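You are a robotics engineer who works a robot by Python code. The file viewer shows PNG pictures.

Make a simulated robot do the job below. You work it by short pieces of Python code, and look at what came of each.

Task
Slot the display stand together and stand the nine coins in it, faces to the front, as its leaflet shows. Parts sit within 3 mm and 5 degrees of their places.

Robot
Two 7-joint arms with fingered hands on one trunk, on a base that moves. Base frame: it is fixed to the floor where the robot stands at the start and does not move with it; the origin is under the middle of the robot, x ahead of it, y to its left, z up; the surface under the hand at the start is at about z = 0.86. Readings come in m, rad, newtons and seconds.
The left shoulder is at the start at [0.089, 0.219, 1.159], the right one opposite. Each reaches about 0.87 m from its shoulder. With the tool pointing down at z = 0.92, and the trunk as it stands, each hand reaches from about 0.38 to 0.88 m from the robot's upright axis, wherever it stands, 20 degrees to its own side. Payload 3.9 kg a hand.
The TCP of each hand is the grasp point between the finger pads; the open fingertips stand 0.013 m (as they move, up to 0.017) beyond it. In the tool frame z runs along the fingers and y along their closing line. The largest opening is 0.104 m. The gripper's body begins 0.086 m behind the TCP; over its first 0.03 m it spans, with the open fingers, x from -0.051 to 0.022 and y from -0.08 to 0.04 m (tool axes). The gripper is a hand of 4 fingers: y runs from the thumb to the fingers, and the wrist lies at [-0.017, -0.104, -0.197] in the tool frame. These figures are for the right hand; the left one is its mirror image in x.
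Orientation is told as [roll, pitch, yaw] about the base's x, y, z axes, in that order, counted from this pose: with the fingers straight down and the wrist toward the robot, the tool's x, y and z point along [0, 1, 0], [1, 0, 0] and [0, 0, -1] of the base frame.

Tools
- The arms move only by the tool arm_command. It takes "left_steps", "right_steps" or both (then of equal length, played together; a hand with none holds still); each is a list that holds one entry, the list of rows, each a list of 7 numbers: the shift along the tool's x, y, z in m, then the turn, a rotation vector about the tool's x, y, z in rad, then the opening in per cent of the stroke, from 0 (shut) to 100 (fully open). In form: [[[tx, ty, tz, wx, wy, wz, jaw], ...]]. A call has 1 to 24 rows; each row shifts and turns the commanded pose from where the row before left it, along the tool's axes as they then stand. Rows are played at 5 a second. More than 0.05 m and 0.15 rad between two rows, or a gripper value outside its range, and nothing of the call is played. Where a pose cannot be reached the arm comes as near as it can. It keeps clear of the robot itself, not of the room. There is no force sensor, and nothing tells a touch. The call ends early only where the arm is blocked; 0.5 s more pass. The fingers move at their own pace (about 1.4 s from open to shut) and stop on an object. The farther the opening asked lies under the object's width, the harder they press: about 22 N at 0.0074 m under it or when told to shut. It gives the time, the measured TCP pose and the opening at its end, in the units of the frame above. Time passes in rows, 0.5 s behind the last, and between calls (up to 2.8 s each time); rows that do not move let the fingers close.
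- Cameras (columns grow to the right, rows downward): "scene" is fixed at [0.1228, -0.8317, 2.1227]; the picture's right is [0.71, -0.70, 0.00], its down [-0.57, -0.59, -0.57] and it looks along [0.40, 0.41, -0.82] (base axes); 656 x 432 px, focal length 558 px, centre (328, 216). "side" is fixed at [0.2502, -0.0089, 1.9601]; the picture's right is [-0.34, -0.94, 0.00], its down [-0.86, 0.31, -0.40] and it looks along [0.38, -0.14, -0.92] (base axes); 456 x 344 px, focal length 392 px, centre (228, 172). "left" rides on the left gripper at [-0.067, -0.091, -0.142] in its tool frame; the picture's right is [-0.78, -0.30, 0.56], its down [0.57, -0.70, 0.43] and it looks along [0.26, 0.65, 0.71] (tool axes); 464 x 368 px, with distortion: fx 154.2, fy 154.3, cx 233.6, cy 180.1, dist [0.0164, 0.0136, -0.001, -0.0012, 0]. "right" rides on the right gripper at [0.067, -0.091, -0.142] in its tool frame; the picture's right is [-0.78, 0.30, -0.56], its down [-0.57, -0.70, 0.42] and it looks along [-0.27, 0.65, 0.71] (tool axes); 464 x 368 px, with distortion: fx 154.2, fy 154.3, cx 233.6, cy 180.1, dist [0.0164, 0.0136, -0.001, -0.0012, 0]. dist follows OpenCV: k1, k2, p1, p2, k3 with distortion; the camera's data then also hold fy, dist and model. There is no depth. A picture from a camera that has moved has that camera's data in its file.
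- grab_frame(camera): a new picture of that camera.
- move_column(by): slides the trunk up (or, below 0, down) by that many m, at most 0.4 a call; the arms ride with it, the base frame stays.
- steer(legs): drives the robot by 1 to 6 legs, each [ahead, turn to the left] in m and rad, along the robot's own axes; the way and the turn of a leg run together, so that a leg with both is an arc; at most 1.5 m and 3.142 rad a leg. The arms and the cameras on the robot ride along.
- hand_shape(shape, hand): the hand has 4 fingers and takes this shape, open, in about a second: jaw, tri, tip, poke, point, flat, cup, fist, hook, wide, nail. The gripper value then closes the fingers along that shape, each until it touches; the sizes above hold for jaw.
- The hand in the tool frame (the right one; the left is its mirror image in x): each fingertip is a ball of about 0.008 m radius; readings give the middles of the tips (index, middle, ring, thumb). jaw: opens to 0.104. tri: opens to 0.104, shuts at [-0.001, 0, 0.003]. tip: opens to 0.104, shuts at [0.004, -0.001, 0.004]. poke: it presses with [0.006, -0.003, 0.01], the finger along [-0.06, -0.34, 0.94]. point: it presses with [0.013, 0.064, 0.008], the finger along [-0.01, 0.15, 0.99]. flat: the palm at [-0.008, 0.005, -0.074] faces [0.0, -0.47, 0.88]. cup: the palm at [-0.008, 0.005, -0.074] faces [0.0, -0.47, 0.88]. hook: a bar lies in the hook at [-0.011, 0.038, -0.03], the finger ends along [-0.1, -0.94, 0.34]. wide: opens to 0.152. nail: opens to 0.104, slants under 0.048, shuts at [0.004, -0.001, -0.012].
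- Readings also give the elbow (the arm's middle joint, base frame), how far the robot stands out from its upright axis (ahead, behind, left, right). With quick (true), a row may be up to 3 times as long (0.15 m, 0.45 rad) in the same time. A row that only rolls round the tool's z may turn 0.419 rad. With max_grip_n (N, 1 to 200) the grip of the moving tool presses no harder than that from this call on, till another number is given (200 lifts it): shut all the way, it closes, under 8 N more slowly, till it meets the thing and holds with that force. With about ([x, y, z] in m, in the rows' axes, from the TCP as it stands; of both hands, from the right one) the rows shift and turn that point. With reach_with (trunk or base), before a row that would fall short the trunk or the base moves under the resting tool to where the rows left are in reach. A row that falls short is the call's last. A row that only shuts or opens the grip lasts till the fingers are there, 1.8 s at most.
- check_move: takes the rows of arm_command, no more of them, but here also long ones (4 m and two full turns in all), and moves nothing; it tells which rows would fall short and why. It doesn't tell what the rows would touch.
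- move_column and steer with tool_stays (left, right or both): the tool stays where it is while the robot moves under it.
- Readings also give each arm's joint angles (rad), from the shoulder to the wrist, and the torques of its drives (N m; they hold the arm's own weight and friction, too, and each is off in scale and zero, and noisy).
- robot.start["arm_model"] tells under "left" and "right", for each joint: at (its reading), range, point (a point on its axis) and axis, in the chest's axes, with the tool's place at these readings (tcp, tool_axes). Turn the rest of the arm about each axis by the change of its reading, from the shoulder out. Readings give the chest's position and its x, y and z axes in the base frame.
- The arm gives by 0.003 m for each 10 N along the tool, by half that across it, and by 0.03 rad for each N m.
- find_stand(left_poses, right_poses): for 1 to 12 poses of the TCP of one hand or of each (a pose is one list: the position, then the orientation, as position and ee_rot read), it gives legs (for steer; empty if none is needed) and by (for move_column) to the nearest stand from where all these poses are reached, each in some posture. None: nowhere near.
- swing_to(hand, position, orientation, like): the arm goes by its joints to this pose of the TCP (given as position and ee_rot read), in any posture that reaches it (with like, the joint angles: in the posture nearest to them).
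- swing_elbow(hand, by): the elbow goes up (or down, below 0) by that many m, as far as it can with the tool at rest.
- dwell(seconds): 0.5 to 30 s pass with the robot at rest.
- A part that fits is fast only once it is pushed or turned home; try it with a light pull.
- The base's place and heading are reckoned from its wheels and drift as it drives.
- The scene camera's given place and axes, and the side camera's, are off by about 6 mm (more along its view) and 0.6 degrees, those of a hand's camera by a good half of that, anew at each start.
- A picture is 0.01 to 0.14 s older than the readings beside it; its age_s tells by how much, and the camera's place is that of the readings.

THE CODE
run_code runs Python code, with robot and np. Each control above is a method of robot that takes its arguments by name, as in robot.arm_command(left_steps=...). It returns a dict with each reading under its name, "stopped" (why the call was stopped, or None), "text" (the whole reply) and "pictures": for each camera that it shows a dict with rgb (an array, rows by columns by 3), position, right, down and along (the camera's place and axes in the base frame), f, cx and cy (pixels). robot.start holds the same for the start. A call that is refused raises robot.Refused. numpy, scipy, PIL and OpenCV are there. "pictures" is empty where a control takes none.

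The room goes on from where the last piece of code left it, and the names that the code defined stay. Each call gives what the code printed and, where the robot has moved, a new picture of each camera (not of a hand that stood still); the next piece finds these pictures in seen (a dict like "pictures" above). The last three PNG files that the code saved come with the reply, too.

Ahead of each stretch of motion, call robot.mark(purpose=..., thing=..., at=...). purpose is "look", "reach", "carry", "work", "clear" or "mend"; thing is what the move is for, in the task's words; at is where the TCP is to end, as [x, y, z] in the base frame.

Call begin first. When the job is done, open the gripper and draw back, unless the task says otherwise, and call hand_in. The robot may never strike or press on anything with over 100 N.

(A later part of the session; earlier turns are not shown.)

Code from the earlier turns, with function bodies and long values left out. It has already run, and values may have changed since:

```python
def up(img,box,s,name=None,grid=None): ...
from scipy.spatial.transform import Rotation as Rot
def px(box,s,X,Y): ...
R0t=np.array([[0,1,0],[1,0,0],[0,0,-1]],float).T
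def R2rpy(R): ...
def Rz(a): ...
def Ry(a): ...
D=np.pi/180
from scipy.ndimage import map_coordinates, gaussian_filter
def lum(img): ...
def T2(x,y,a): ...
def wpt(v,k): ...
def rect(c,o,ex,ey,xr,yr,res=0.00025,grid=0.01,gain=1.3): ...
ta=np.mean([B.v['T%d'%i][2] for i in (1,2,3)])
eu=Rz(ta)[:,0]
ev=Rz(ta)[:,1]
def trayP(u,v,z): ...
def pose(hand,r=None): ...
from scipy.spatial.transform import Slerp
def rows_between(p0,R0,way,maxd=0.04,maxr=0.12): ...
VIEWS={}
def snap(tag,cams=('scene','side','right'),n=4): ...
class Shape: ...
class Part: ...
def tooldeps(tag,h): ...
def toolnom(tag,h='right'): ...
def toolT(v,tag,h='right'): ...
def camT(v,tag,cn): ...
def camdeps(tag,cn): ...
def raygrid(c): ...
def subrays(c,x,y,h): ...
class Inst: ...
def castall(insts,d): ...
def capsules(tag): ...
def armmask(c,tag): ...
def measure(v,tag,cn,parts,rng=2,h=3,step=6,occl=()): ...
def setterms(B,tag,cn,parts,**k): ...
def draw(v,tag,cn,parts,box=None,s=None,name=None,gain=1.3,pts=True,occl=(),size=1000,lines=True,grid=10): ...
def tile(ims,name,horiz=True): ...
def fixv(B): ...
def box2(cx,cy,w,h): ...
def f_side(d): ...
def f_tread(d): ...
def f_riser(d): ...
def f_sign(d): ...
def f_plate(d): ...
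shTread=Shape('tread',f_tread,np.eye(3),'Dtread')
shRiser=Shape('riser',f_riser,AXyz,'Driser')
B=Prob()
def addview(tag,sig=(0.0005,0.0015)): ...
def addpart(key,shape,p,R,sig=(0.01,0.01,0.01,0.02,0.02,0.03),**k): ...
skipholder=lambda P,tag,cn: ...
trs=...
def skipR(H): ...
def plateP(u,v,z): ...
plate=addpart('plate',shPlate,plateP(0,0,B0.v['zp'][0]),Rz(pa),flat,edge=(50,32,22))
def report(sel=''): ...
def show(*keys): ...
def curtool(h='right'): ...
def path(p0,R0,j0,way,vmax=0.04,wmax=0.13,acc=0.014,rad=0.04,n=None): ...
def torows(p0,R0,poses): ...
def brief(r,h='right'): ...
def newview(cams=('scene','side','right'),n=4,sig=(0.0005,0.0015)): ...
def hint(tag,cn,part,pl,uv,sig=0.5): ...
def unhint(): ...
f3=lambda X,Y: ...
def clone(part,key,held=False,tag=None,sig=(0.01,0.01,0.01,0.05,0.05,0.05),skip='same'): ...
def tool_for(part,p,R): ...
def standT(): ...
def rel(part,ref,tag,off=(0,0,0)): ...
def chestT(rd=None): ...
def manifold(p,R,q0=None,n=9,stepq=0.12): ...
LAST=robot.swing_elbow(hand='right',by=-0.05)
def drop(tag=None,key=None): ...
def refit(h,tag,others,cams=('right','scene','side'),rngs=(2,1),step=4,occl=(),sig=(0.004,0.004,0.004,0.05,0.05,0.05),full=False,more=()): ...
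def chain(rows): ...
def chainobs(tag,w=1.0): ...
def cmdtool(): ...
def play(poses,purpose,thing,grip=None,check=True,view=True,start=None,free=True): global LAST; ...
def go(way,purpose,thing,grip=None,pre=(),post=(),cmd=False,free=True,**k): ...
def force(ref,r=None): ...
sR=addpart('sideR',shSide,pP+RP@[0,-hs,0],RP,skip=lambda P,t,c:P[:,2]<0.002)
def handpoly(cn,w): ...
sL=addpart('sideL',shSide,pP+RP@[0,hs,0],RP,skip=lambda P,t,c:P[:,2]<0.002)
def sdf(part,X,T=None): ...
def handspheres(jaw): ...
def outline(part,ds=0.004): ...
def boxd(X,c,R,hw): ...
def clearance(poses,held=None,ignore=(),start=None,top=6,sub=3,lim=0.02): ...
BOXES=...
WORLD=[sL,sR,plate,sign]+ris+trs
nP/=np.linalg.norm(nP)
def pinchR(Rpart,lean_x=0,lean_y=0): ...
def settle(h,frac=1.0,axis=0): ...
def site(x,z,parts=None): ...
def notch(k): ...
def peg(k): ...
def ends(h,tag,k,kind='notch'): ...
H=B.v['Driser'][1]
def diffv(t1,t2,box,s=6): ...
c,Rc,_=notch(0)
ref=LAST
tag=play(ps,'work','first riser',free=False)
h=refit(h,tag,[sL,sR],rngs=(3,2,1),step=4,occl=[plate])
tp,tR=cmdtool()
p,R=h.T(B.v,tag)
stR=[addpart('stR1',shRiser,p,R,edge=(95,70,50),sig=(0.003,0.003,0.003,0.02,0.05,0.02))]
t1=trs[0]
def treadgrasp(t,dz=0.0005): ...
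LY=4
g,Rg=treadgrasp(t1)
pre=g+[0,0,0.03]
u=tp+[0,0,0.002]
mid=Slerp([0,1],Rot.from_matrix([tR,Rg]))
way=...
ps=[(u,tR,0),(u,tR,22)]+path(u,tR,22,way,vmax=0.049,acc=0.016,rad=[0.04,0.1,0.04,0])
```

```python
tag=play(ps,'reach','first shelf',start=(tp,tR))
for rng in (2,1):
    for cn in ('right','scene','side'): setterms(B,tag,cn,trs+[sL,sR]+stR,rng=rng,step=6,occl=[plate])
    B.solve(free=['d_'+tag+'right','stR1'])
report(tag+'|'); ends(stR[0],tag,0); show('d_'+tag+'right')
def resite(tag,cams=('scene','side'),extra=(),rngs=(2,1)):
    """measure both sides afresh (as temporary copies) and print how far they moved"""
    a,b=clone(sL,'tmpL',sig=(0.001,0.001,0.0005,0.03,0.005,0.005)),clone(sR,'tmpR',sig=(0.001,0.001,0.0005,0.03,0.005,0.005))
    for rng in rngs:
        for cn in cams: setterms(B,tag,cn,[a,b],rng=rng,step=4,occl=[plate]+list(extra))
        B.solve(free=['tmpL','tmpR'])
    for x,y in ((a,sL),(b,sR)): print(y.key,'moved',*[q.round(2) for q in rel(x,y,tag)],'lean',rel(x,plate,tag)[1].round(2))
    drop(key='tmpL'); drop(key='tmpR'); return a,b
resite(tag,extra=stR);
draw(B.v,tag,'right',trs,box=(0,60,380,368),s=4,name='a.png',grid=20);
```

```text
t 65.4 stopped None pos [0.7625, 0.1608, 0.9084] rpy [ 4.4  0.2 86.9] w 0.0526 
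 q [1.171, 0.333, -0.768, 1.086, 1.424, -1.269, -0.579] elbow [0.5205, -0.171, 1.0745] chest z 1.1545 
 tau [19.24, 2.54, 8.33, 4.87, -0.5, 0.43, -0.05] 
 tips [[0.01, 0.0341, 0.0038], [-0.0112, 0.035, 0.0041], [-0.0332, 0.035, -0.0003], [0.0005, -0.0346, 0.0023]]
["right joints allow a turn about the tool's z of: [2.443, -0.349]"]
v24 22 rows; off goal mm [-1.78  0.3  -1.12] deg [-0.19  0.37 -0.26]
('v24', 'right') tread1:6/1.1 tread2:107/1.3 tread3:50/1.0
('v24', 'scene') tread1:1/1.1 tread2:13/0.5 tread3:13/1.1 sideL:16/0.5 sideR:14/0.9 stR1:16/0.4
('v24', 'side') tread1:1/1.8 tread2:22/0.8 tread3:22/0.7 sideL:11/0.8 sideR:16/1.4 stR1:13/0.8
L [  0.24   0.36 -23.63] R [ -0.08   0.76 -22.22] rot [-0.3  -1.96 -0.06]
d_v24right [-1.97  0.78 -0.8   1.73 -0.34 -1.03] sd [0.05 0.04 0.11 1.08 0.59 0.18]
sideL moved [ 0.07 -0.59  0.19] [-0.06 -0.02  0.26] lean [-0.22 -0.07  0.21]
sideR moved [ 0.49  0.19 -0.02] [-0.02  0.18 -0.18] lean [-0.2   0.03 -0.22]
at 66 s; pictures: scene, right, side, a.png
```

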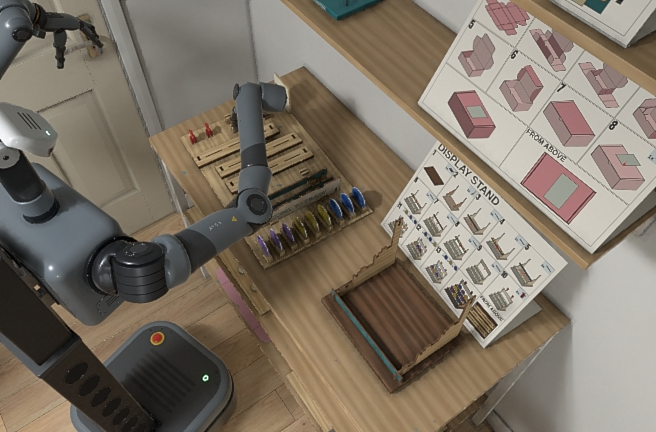

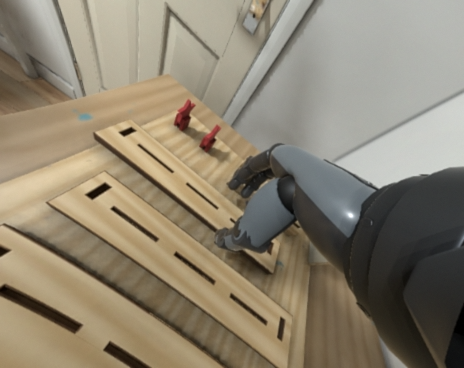

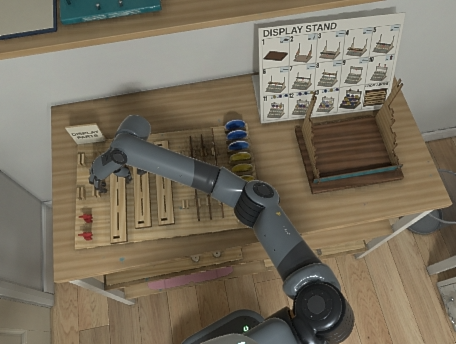

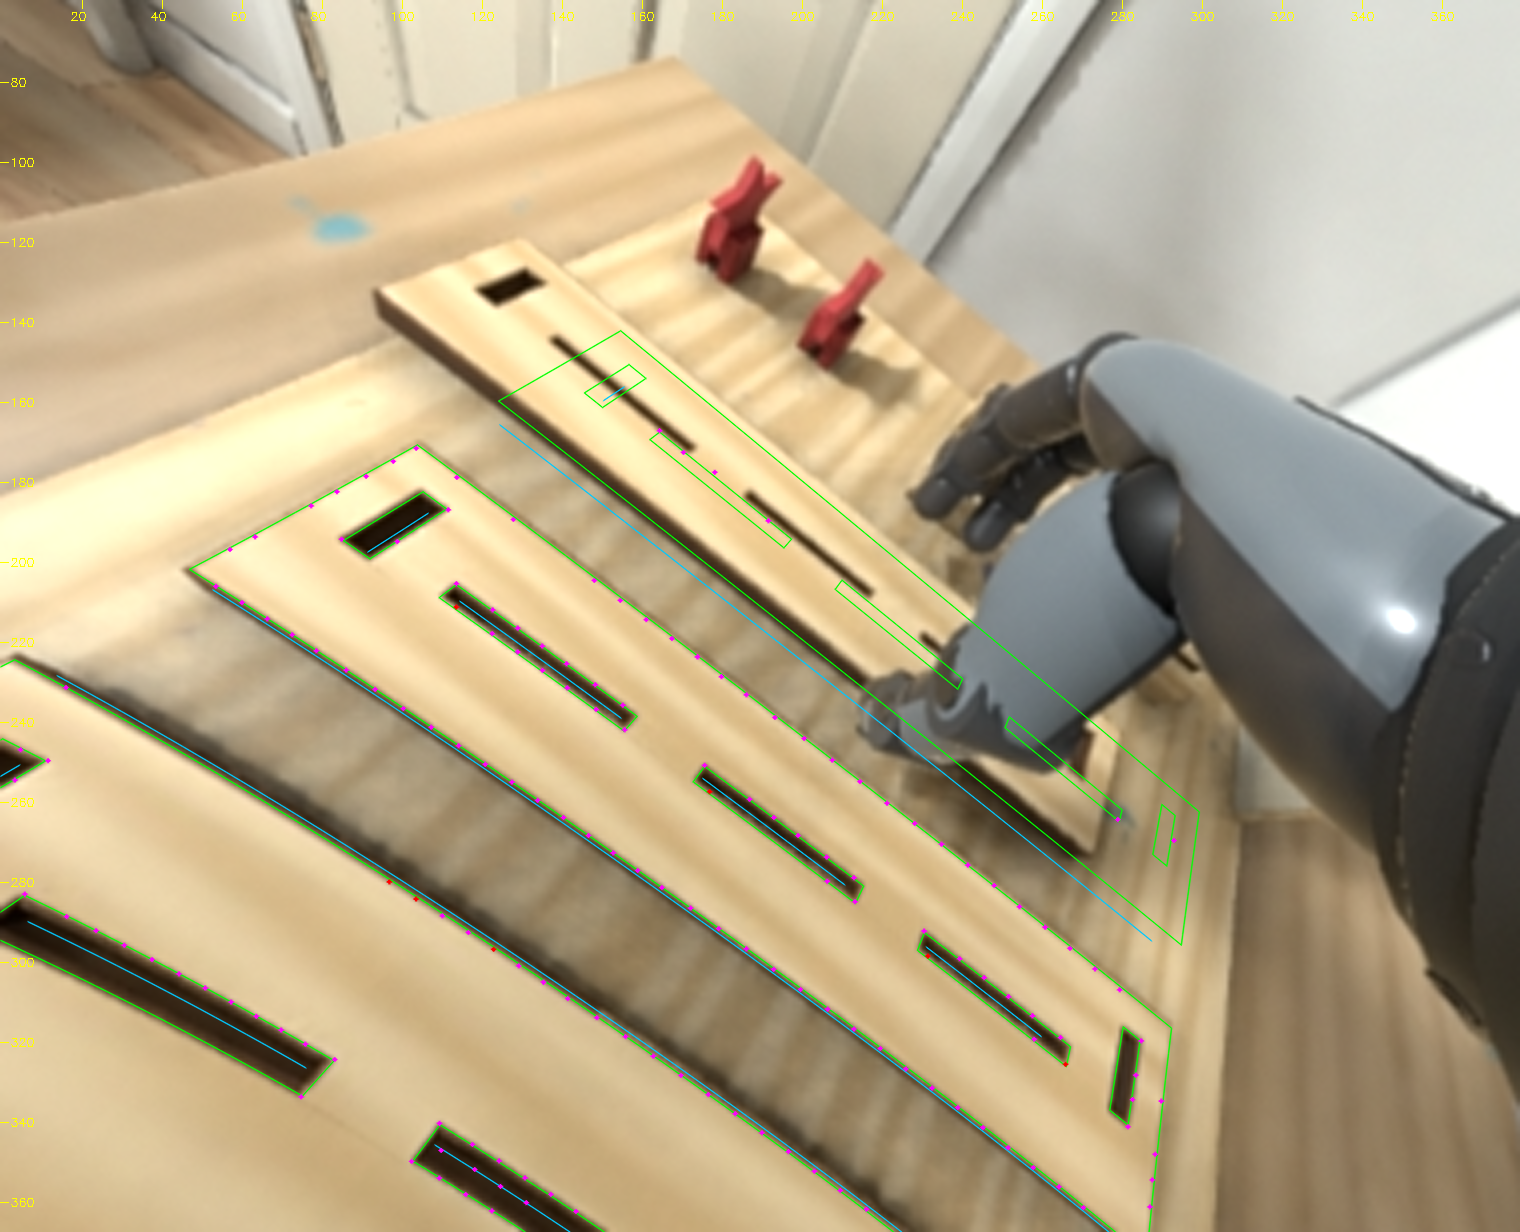

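```python
drop('v24','tread1')
a=VIEWS[('v23','side')].img; b=VIEWS[('v24','side')].img
tile([up(a*1.2,(60,110,280,260),4),up(b*1.2,(60,110,280,260),4)],'a.png')
a=VIEWS[('v23','scene')].img; b=VIEWS[('v24','scene')].img
tile([up(a*1.2,(170,70,390,280),4),up(b*1.2,(170,70,390,280),4)],'b.png')
cr=camT(B.v,'v24','right'); f4=lambda X,Y:px((0,60),4,X,Y)
n0=cr.plane(f4(511,287),0.8775); n1=cr.plane(f4(1092,850),0.8775); print(n0,n1)
p,R=t1.local(B.v); t1b=addpart('tread1b',shTread,n0-R@[0,0.1203,0],R,(0.01,0.01,0.003,0.02,0.02,0.05),edge=t1.edge)
hint('v24','right',t1b,[0,0.1203,0],f4(511,287)); hint('v24','right',t1b,[-0.0271,-0.1343,0],f4(1095,845),1.5); hint('v24','right',t1b,[-0.0271,0.1343,0],f4(375,292))
B.solve(free=['tread1b'],huber=20); unhint()
for rng in (3,2,1):
    for cn in ('right','scene','side'): setterms(B,'v24',cn,[t1b]+trs[1:],rng=rng,step=6)
    B.solve(free=['d_v24right','tread1b'])
report('v24|'); print(rel(t1b,t1,'v24')); show('tread1b','d_v24right')
draw(B.v,'v24','right',[t1b]+trs[1:],box=(70,90,320,310),s=5,name='c.png',grid=20);
```

```text
[0.6088 0.2034 0.8775] [0.8547 0.1243 0.8775]
('v24', 'scene') sideL:16/0.5 sideR:14/0.9 stR1:16/0.4 tread1b:11/1.1 tread2:13/0.6 tread3:13/1.1
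('v24', 'side') sideL:11/0.8 sideR:16/1.4 stR1:13/0.8 tread1b:18/0.9 tread2:22/0.8 tread3:22/0.7
('v24', 'right') tread1b:68/0.9 tread2:106/1.3 tread3:71/1.9
(array([ 3.869 , 40.642 ,  0.2329]), array([0.4001, 0.5877, 0.3249]))
tread1b [728.5 177.1 878.7] rot [0.4  0.59 0.32] sd [0.16 0.08 0.16] [0.12 0.21 0.06]
d_v24right [-2.27  0.77 -0.52  2.67 -3.25  0.63] sd [0.05 0.04 0.1  1.02 0.51 0.18]
at 66 s; pictures: a.png, b.png, c.png
```

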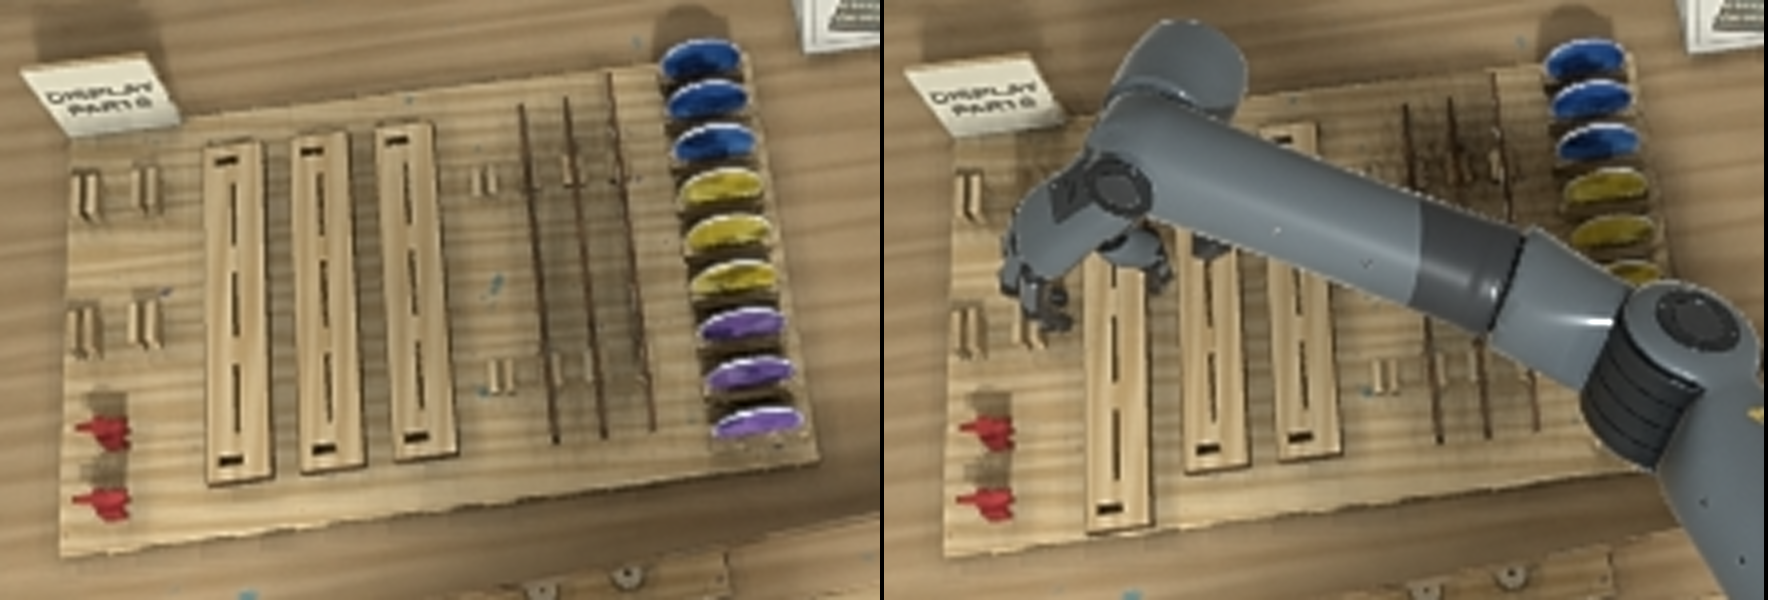

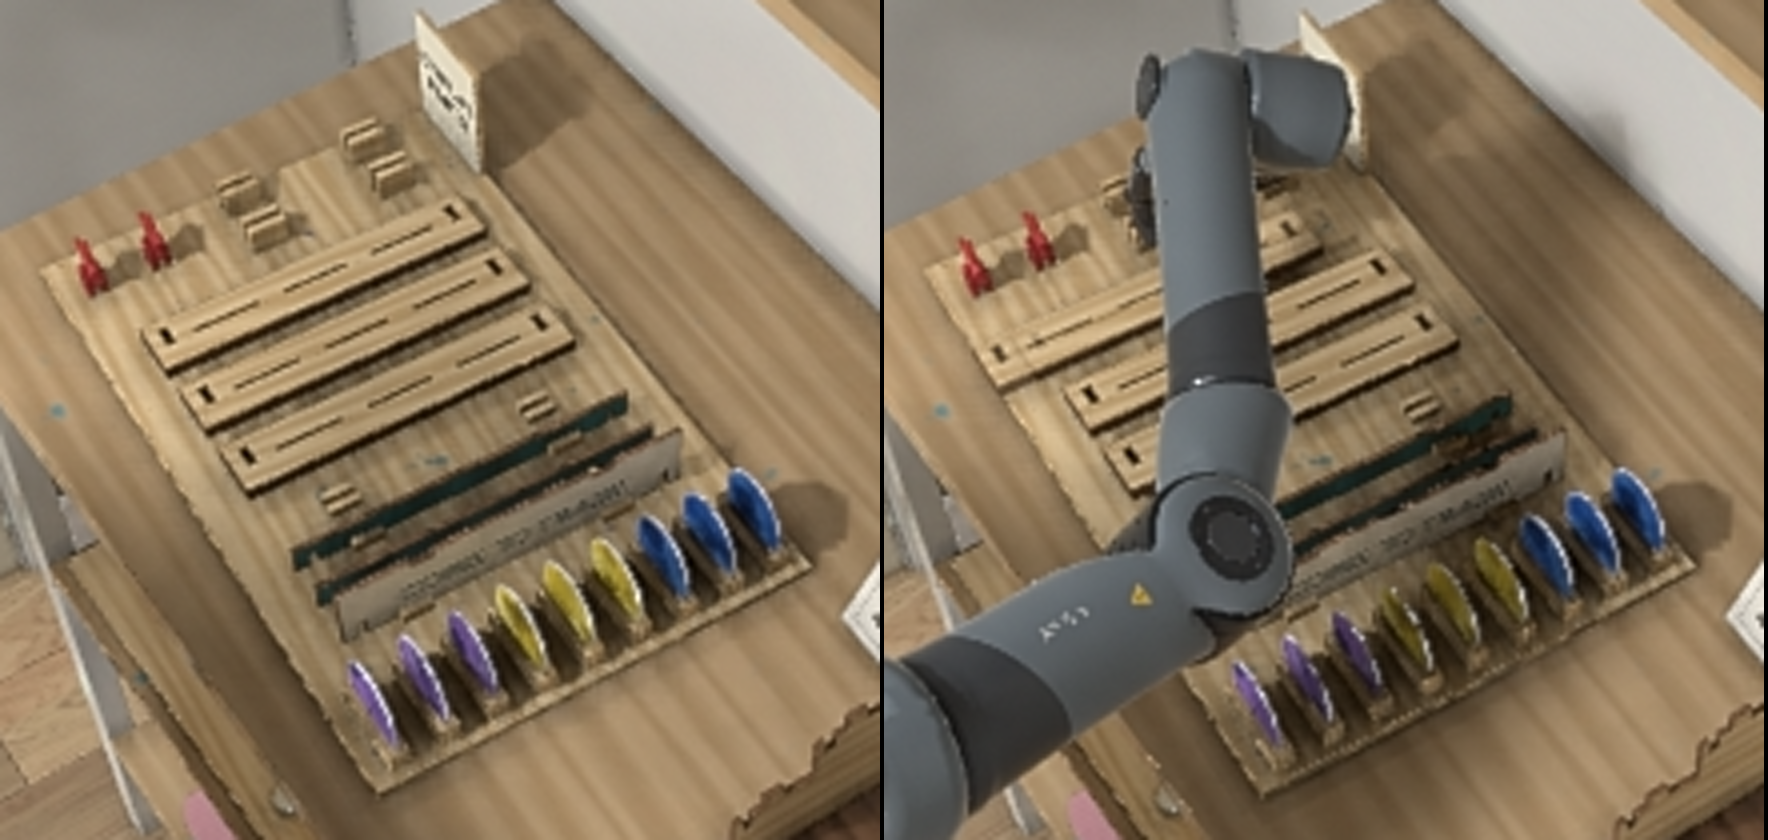

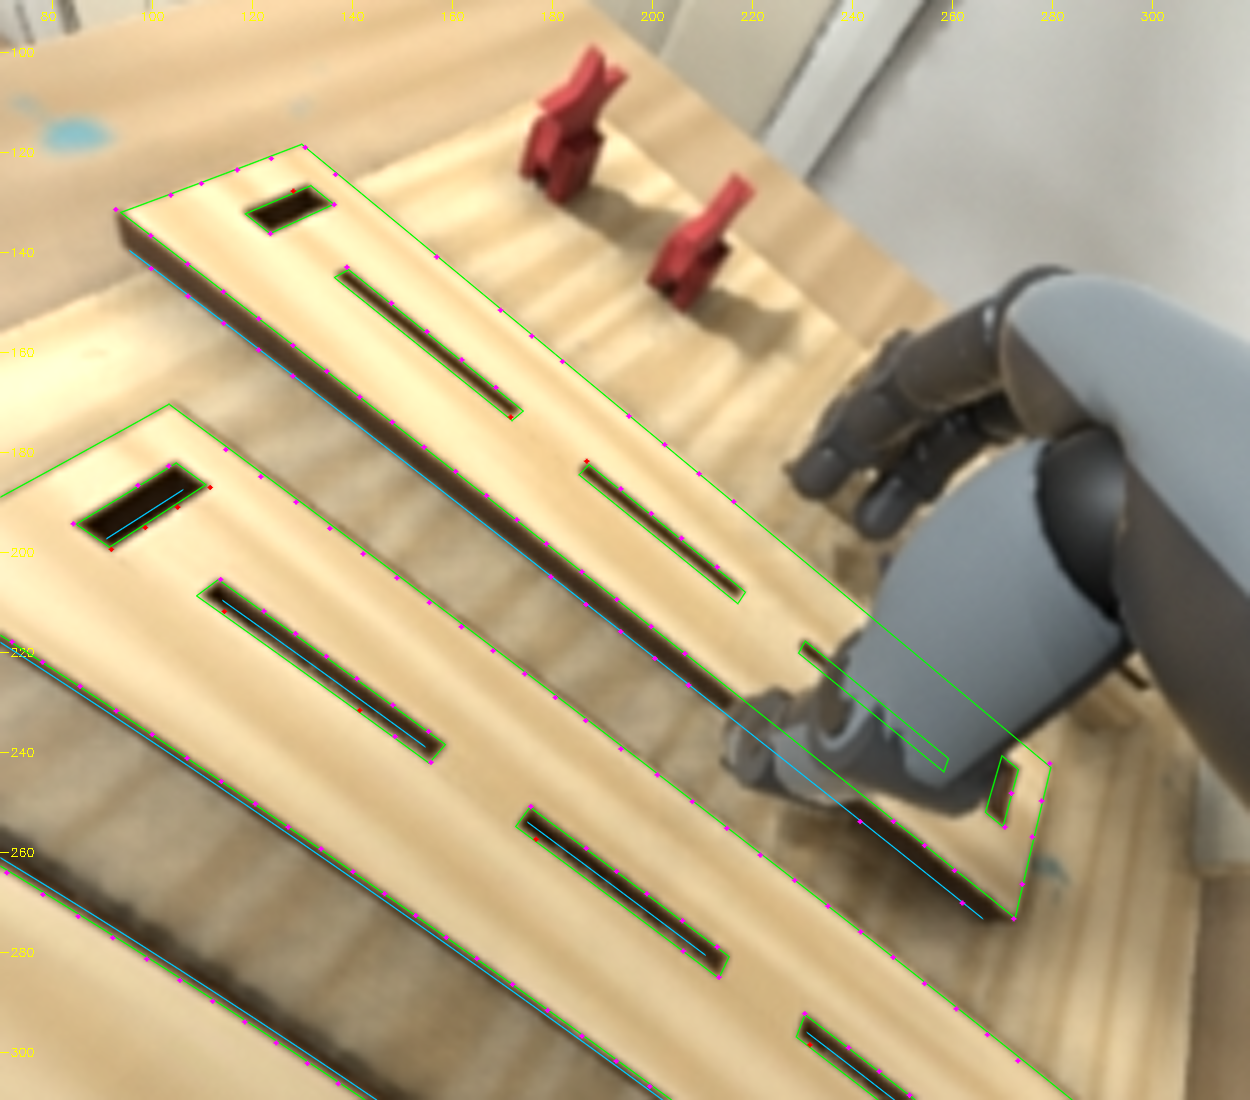

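```python
cr=camT(B.v,'v24','right')
def profile(c,part,tag,o,d,e,xs,half=0.012):
    p,R=part.T(B.v,tag); L=np.array(o)+xs[:,None,None]*np.array(d)+np.linspace(-half,half,15)[None,:,None]*np.array(e); uv=c.proj(L@R.T+p)
    return map_coordinates(lum(c.img),[uv[...,1],uv[...,0]],order=3).mean(1)
def cross(xs,g):
    lo=g.min(); hi=np.median(np.r_[g[:8],g[-8:]]); m=(lo+hi)/2; i=np.nonzero(g<m)[0]; return xs[i[0]]*1000,xs[i[-1]]*1000
xs=np.arange(-0.012,0.003,0.00005)
for t,k in ((trs[2],1),(trs[2],0),(trs[1],1),(trs[1],0),(trs[1],-1)):
    print(t.key,k,'slot x',np.round(cross(xs,profile(cr,t,'v24',[0,k*0.0742-(0.012 if t is trs[2] and k==1 else 0),0],[1,0,0],[0,1,0],xs,0.008)),2))
xs2=np.arange(-0.034,0.034,0.00005)
for k in (1,0,-1): print('slot y',np.round(cross(xs2,profile(cr,trs[1],'v24',[-0.0047,k*0.0742,0],[0,1,0],[1,0,0],xs2,0.0005)),2))
xs3=np.arange(-0.014,0.014,0.00005); xs4=np.arange(-0.008,0.008,0.00005)
for k in (1,-1): print('hole',np.round(cross(xs3,profile(cr,trs[1],'v24',[0,k*0.1203,0],[1,0,0],[0,1,0],xs3,0.001)),2),np.round(cross(xs4,profile(cr,trs[1],'v24',[0,k*0.1203,0],[0,1,0],[1,0,0],xs4,0.004)),2))
tile([rect(camT(B.v,'v23','side'),[0,0,0.884],-ev,eu,(-0.46,-0.28),(0.54,0.86),0.00035),rect(camT(B.v,'v23','scene'),[0,0,0.884],-ev,eu,(-0.46,-0.28),(0.54,0.86),0.00035),rect(camT(B.v,'v14','right'),[0,0,0.884],-ev,eu,(-0.46,-0.28),(0.54,0.86),0.00035)],'a.png')
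```

```text
tread3 1 slot x [-7.25 -3.15]
tread3 0 slot x [-12.    -3.75]
tread2 1 slot x [-6.75 -3.15]
tread2 0 slot x [-6.95 -3.05]
tread2 -1 slot x [-7.   -3.25]
slot y [-26.45  26.1 ]
slot y [-26.    26.25]
slot y [-26.15  26.4 ]
hole [-8.9   8.65] [-3.8  3.4]
hole [-9.3  8.7] [-3.9   3.35]
at 66 s; pictures: a.png
```

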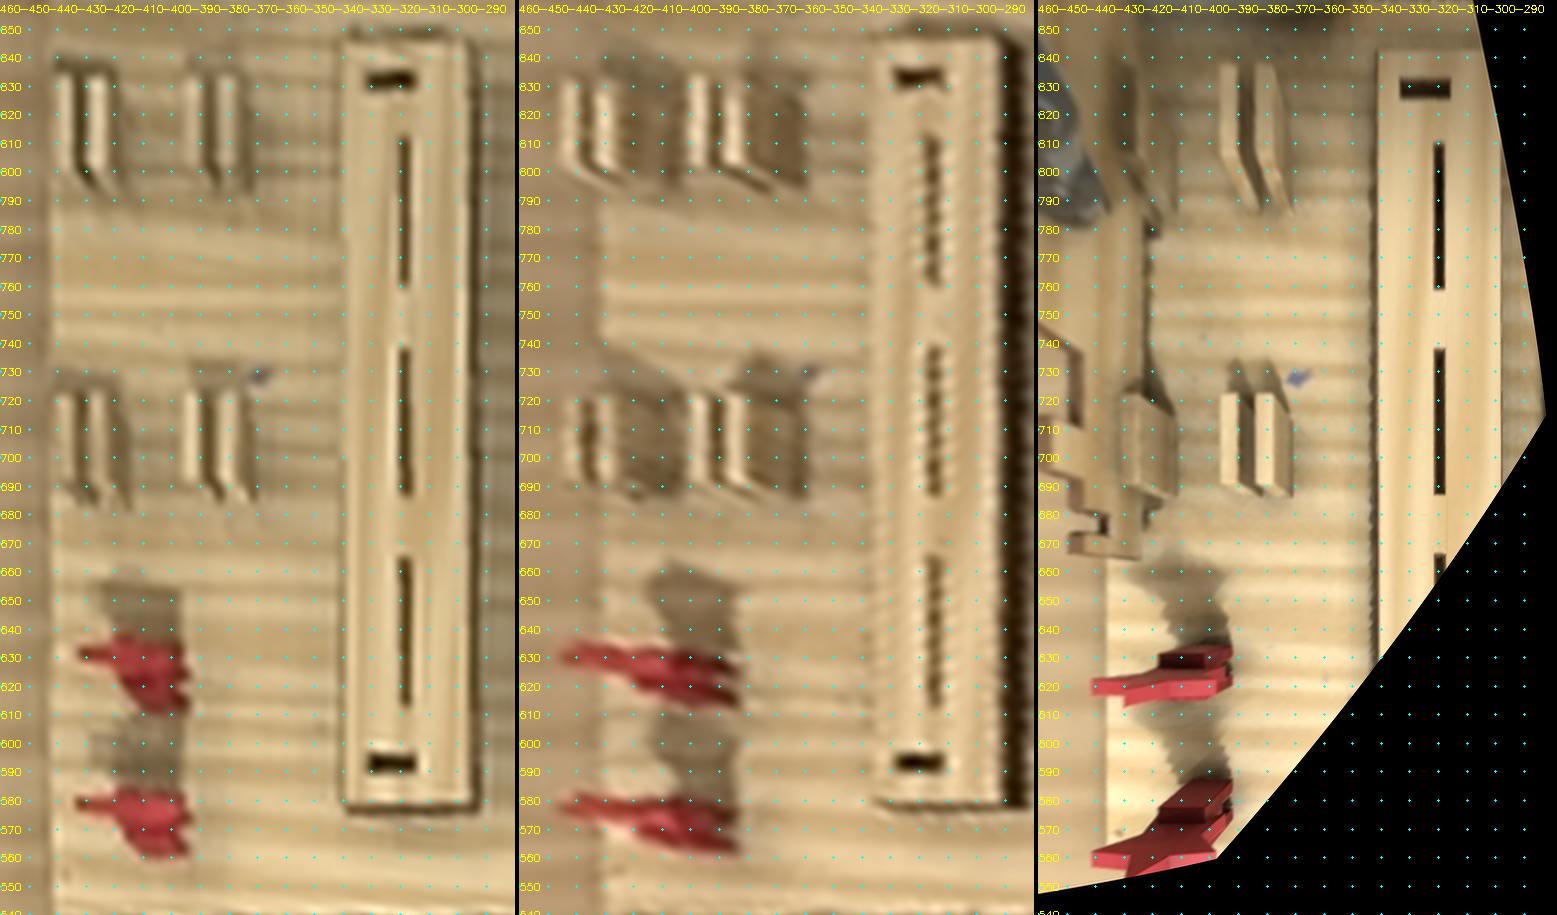

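```python
BOXES['holdA1']=(trayP(0.706,0.3865,0.877),Rz(ta),np.array([0.017,0.0095,0.012])); BOXES['holdA2']=(trayP(0.817,0.3865,0.877),Rz(ta),np.array([0.017,0.0095,0.012]))
WORLD.remove(t1); WORLD.append(t1b)
B.solve()
show('tread1b','Dtread','right','d_v24right')
for yawf in (1,0.6):
  for dy in (0.003,0.008):
    p,R=t1b.local(B.v); R=Rz(np.arctan2(R[1,0],R[0,0])); dt=B.v['Dtread']
    Rg=R@R0t@Rz(-np.arcsin(-nP[0])*yawf*-1*-1)@Ry(4*D); g=p+R@[(dt[1]+dt[2])/2,dy,0]; g[2]=0.8785
    print(yawf,dy,R2rpy(Rg)/D); clearance([(g,Rg,52)])
```

```text
tread1b [728.3 176.8 879.8] rot [0.4  0.59 0.31] sd [0.3  0.27 0.58] [0.12 0.21 0.06]
Dtread [134.26 -27.28  16.86 120.3   17.81   7.02  -5.18  52.95   4.24  74.21  12.8 ] sd [0.06 0.03 0.03 0.06 0.06 0.06 0.03 0.05 0.01 0.04 0.05]
right [-0.51  0.05 -5.7  -4.9  -4.34 -5.17] sd [0.37 0.22 0.47 0.49 0.48 0.45]
d_v24right [-1.64  0.73 -0.67  2.83 -1.3   0.29] sd [0.27 0.18 0.2  1.1  0.73 0.46]
1 0.003 [ 4.     0.    87.298]
clear: hand/ring1-holdA1 -1.3@0.0; hand/middle0-tray 0.7@0.0; hand/index0-tread1b 3.1@0.0; hand/thumb0-tread2 3.2@0.0; hand/middle0-table 4.7@0.0
1 0.008 [ 4.     0.    87.298]
clear: hand/ring1-holdA1 -1.3@0.0; hand/middle0-tray 0.7@0.0; hand/index0-tread1b 3.1@0.0; hand/thumb0-tread2 3.2@0.0; hand/middle0-table 4.7@0.0
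0.6 0.003 [ 4.      0.     83.6228]
clear: hand/ring1-holdA1 0.4@0.0; hand/middle0-tray 0.7@0.0; hand/thumb0-tread2 2.9@0.0; hand/index0-tread1b 4.0@0.0; hand/middle0-table 4.7@0.0
0.6 0.008 [ 4.      0.     83.6228]
clear: hand/ring1-holdA1 0.4@0.0; hand/middle0-tray 0.7@0.0; hand/thumb0-tread2 2.8@0.0; hand/index0-tread1b 4.0@0.0; hand/middle0-table 4.7@0.0
at 66 s; pictures: none, as the robot has not moved
```

```python
show('tread2','tread3','riser2','sideA','plate')
ztray=np.mean([B.v[k][2] for k in ('tread2','tread3')])-0.0122; print(ztray)
BOXES['tray']=(trayP(0.71,0.18,ztray-0.005),Rz(ta),np.array([0.17,0.27,0.005]))
Rg=R@R0t@Rz(-np.arcsin(-nP[0])*0.5)@Ry(4*D); g=p+R@[(dt[1]+dt[2])/2-0.0003,0.003,0]; g[2]=ztray+0.0132
tp,tR=curtool()
ps=path(tp,tR,52,[(g+[0,0,0.024],Rg,49),(g,Rg,49)],vmax=0.018,acc=0.006,rad=0.008)
clearance(ps); clearance([(g,Rg,49)])
ref=LAST
tag=play(ps,'reach','first shelf')
for rng in (2,1):
    setterms(B,tag,'right',[t1b]+trs[1:],rng=rng,step=6); B.solve(free=['d_'+tag+'right'])
report(tag+'|'); print(force(ref),(curtool()[0]-g)*1000); clearance([(*curtool(),49)])
draw(B.v,tag,'right',[t1b]+trs[1:],box=(100,90,330,310),s=5,name='c.png',grid=20);
```

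```text
tread2 [753.4  99.7 879.8] rot [ 0.02 -0.03  0.19] sd [0.24 0.25 0.56] [0.02 0.03 0.02]
tread3 [739.5  35.1 879.9] rot [ 0.03 -0.05  0.15] sd [0.24 0.24 0.56] [0.02 0.03 0.03]
riser2 [719.  -60.6 890.9] rot [ 0.18 -0.01  0.21] sd [0.26 0.23 0.57] [0.09 0.21 0.04]
sideA [824.4 213.9 879.3] rot [ 0.11 -0.1   0.08] sd [0.31 0.29 0.58] [0.07 0.07 0.07]
plate [ 643.8 -530.2  877.6] rot [0.02 0.01 0.01] sd [0.26 0.22 0.56] [0.02 0.03 0.03]
0.8676576026996695
clear: hand/middle0-tray 0.4@6.0; hand/index0-tread1b 2.4@5.3; hand/ring1-holdA1 3.2@6.0; hand/thumb0-tread2 4.4@6.0; hand/middle0-table 7.1@6.0
clear: hand/middle0-tray 0.4@0.0; hand/index0-tread1b 2.4@0.0; hand/ring1-holdA1 3.2@0.0; hand/thumb0-tread2 4.4@0.0; hand/middle0-table 7.1@0.0
t 67.3 stopped None pos [0.724, 0.1702, 0.8824] rpy [ 3.6 -0.4 82.8] w 0.0514 
 q [1.028, 0.389, -0.813, 1.353, 1.295, -1.19, -0.372] elbow [0.5027, -0.1966, 1.0363] chest z 1.1546 
 tau [16.0, 1.9, 8.03, 5.22, -0.64, 0.55, 0.01] 
 tips [[0.0107, 0.0328, 0.0033], [-0.0114, 0.0332, 0.0038], [-0.032, 0.0323, -0.0002], [0.0001, -0.0343, 0.0017]]
["right joints allow a turn about the tool's z of: [2.618, -0.698]"]
v25 7 rows; off goal mm [-0.4  -0.28  1.92] deg [ 0.33 -0.32  0.16]
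('v25', 'right') tread1b:55/1.1 tread2:108/1.0 tread3:60/1.1
[ 0.9404  1.7616 -3.455 ] [-0.2982 -1.1213  2.1899]
clear: hand/index0-tread1b 1.2@0.0; hand/middle0-tray 3.0@0.0; hand/thumb0-tread2 3.9@0.0; hand/ring1-holdA1 5.7@0.0; hand/middle0-table 9.6@0.0
at 67 s; pictures: scene, right, side, c.png
```

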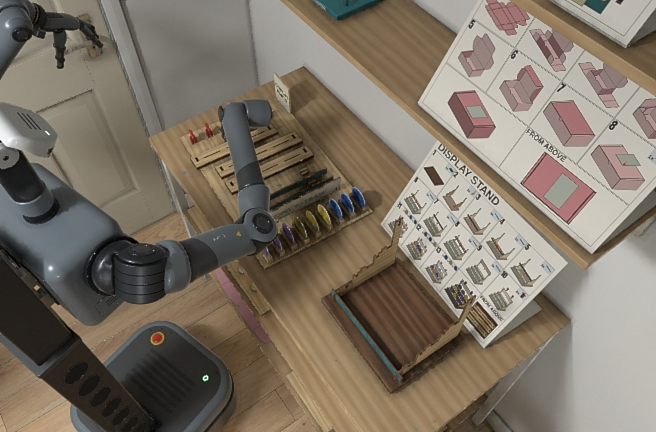

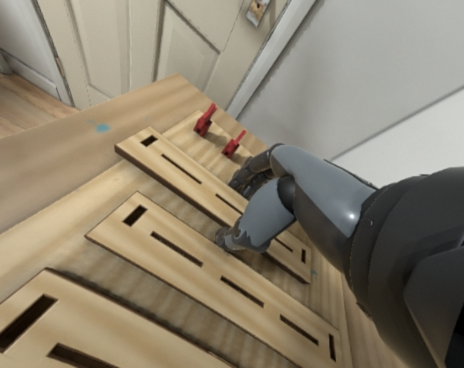

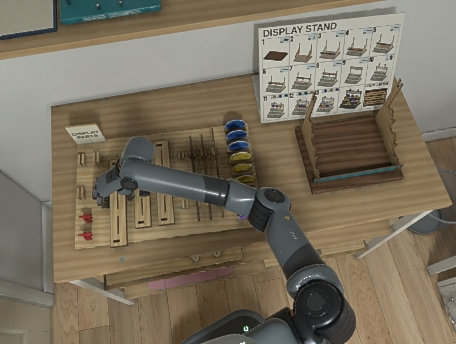

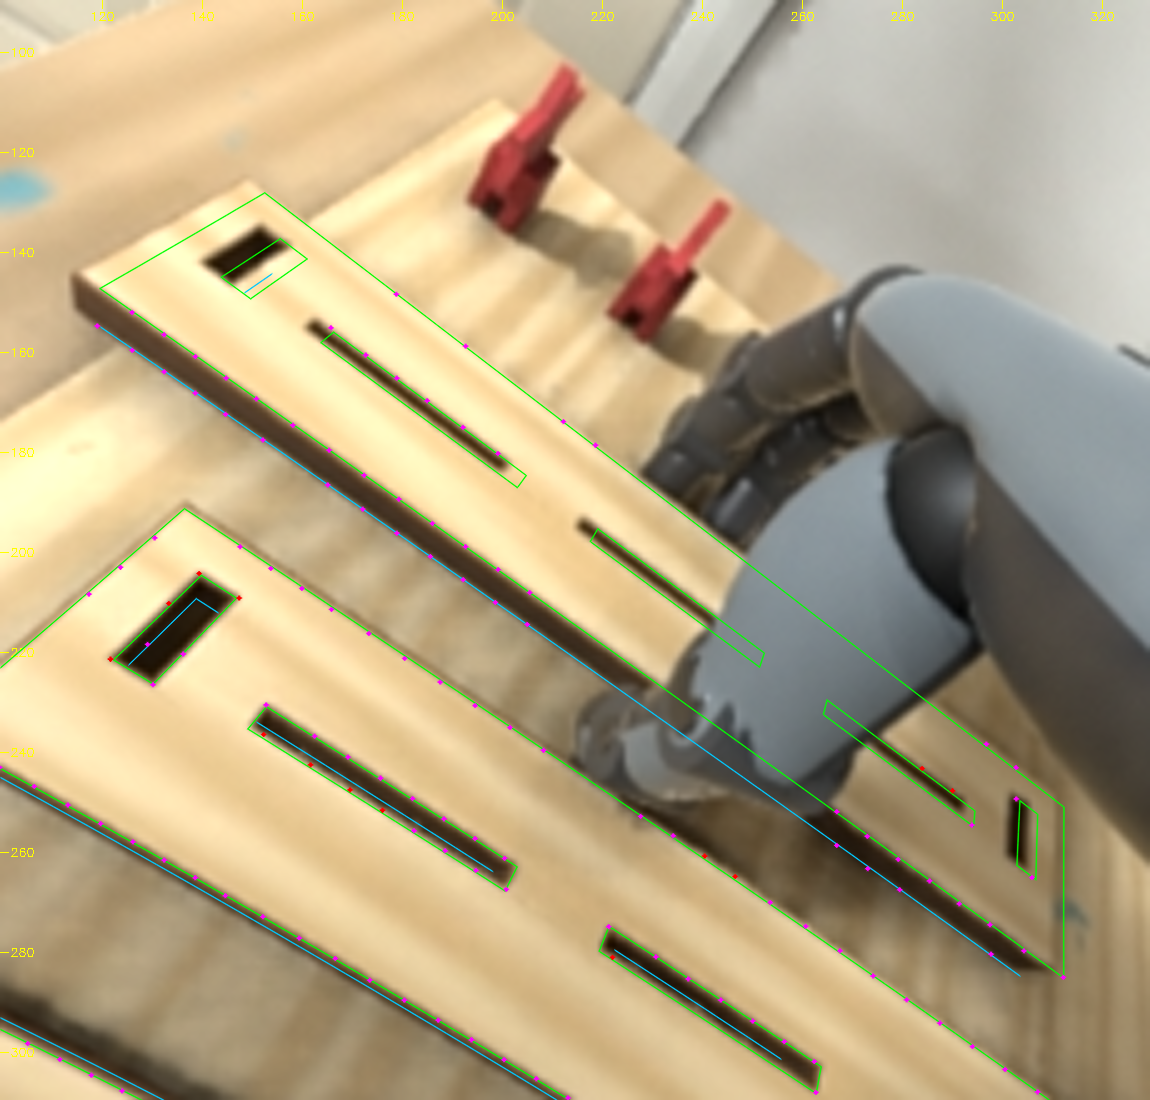

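```python
drop('v25','tread1b'); drop('v24','tread1b')
p,R=t1b.local(B.v); p[2]=B.v['tread2'][2]; R=Rz(np.arctan2(R[1,0],R[0,0]))
t1c=addpart('tread1c',shTread,p+R@[0,0.004,0],R,(0.01,0.01,0.003,0.02,0.02,0.05),edge=t1.edge); WORLD.remove(t1b)
for rng in (3,2,1):
    for cn in ('right','scene','side'): setterms(B,'v25',cn,[t1c]+trs[1:],rng=rng,step=6)
    B.solve(free=['d_v25right','tread1c'])
print(rel(t1c,t1,'v25')); tp,tR=curtool(); p,R=t1c.local(B.v); print('tcp in tread',R.T@(tp-p)*1000)
g=tp+R@[0.0008,0.001,-0.002]
ref=LAST
tag=play([(g,tR,49),(g,tR,49),(g,tR,0)],'reach','first shelf',free=False)
h=clone(t1c,'holdT1',held=True,tag=tag)
h=refit(h,tag,trs[1:],rngs=(4,3,2,1),step=5)
print(rel(h,t1c,tag),force(ref))
draw(B.v,tag,'right',[h]+trs[1:],box=(100,90,330,310),s=5,name='c.png',grid=20);
```

```text
(array([ 3.8611, 45.5669,  0.2848]), array([ 0.0339, -0.0584,  0.2266]))
tcp in tread [-6.6795 -1.7491  3.0676]
t 68.7 stopped None pos [0.7233, 0.174, 0.8825] rpy [ 3.2 -0.6 83. ] w 0.0462 
 q [1.028, 0.386, -0.813, 1.351, 1.293, -1.183, -0.374] elbow [0.5046, -0.1962, 1.0387] chest z 1.1545 
 tau [13.48, 2.77, 6.27, 3.74, -0.3, -0.68, 0.0] 
 tips [[0.0102, 0.0319, 0.0042], [-0.0112, 0.0299, 0.0032], [-0.0321, 0.0263, -0.0005], [-0.0001, -0.0331, 0.0032]]
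["right joints allow a turn about the tool's z of: [2.443, -0.698]"]
v26 3 rows; off goal mm [0.76 4.16 2.23] deg [ 0.26 -0.23  0.15]
('v26', 'right') holdT1@v26:99/1.0 tread2:143/0.9 tread3:59/0.8
('v26', 'scene') holdT1@v26:14/0.5 tread2:19/0.4 tread3:19/0.9
('v26', 'side') holdT1@v26:18/0.5 tread2:13/0.5 tread3:14/0.8
hold change [ 0.4   0.98 -0.27] [0.25 0.05 0.05]
holdT1@v26 [0.7 2.6 3.1] rot [ 0.03  0.26 -0.04] sd [0.08 0.05 0.09] [0.06 0.16 0.04]
d_v26right [-0.34 -1.33  0.08 -3.74 -1.29 -0.27] sd [0.03 0.01 0.1  1.11 0.42 0.16]
(array([-0.341 ,  0.008 ,  0.1922]), array([-0.0243,  0.038 , -0.0347])) [-3.1923 -3.5746 -3.1013]
at 69 s; pictures: scene, right, side, c.png
```

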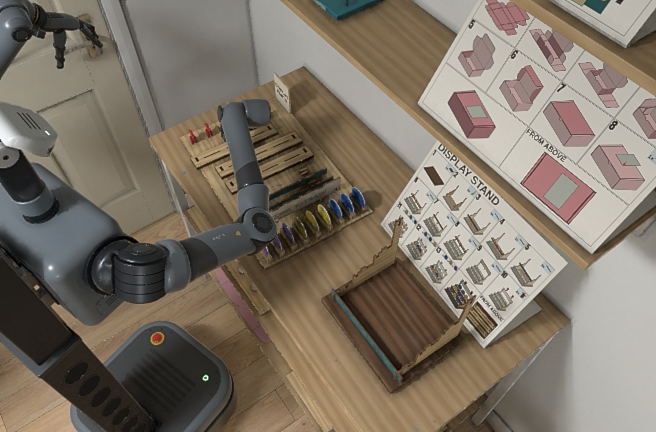

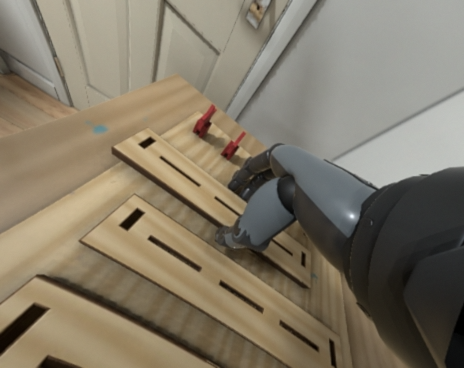

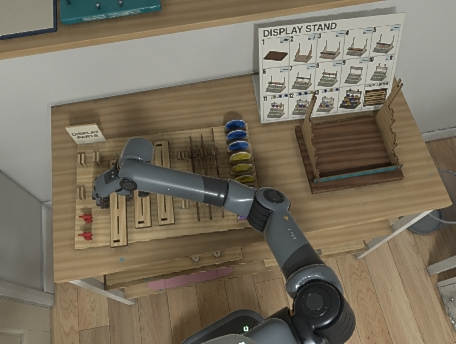

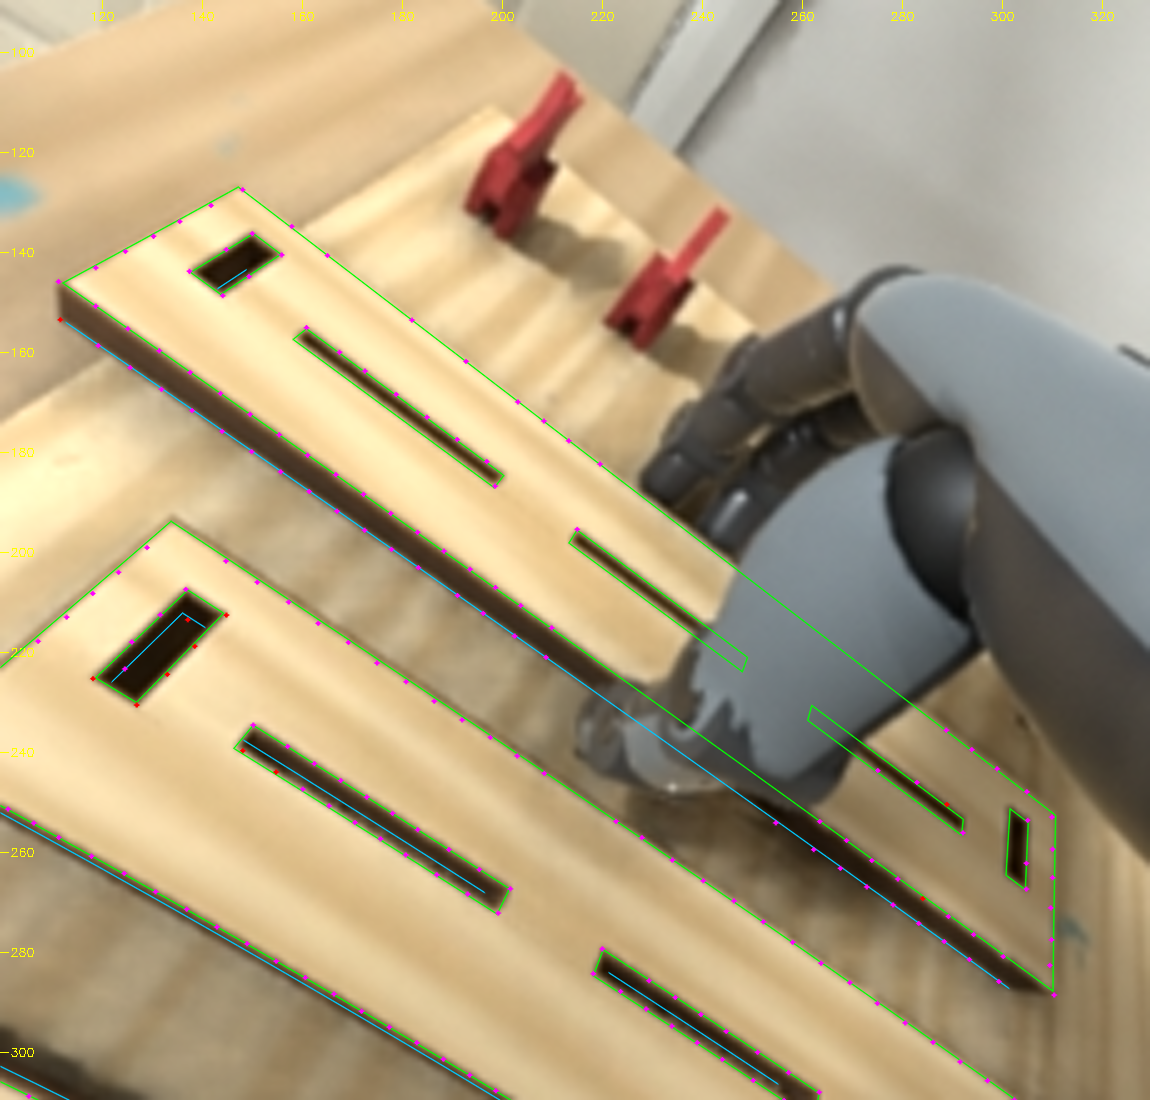

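```python
pc,Rc_=cmdtool(); tp,tR=curtool(); print((pc-tp)*1000)
g=pc.copy(); g[2]=tp[2]+0.0002
tag=play([(g,Rc_,0),(g,Rc_,0),(g,Rc_,0)],'mend','first shelf',start=(pc,Rc_),free=False)
h=refit(h,tag,trs[1:],rngs=(4,3,2,1),step=5)
print(rel(h,t1c,tag),force(VIEWS[('v25','right')].read)); tp,tR=curtool(); p,R=h.T(B.v,tag); print('tcp in tread',R.T@(tp-p)*1000)
draw(B.v,tag,'right',[h]+trs[1:],box=(180,140,320,290),s=7,name='c.png',grid=20);
```

```text
[-0.8159 -2.3576 -3.4793]
t 69.8 stopped None pos [0.723, 0.1716, 0.883] rpy [ 3.8 -0.2 83. ] w 0.0386 
 q [1.031, 0.386, -0.813, 1.349, 1.297, -1.194, -0.37] elbow [0.5048, -0.1957, 1.04] chest z 1.1545 
 tau [17.48, 2.12, 8.6, 4.36, -1.01, 0.34, 0.01] 
 tips [[0.0094, 0.028, 0.004], [-0.0118, 0.0269, 0.0041], [-0.0314, 0.0247, -0.0001], [-0.0002, -0.029, 0.0028]]
["right joints allow a turn about the tool's z of: [2.618, -0.698]"]
v27 3 rows; off goal mm [-1.15  0.92  1.3 ] deg [-0.25  0.11  0.01]
('v27', 'right') holdT1@v27:98/1.0 tread2:138/1.0 tread3:77/1.6
('v27', 'scene') holdT1@v27:13/0.5 tread2:17/0.5 tread3:18/1.0
('v27', 'side') holdT1@v27:18/0.6 tread2:13/0.6 tread3:14/0.7
hold change [-0.46  1.08  0.39] [-0.65 -0.33  0.2 ]
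holdT1@v27 [0.2 3.7 3.4] rot [-0.27 -0.66 -0.24] sd [0.08 0.05 0.09] [0.06 0.15 0.04]
d_v27right [-1.24 -0.83  0.98 -3.19 -1.08  0.29] sd [0.03 0.01 0.09 0.9  0.4  0.16]
(array([-1.7981,  0.0664,  0.2005]), array([ 0.0324, -0.0303, -0.2926])) [ 0.5703 -2.0256  1.6793]
tcp in tread [-3.6783 -0.7842  3.4127]
at 70 s; pictures: scene, right, side, c.png
```

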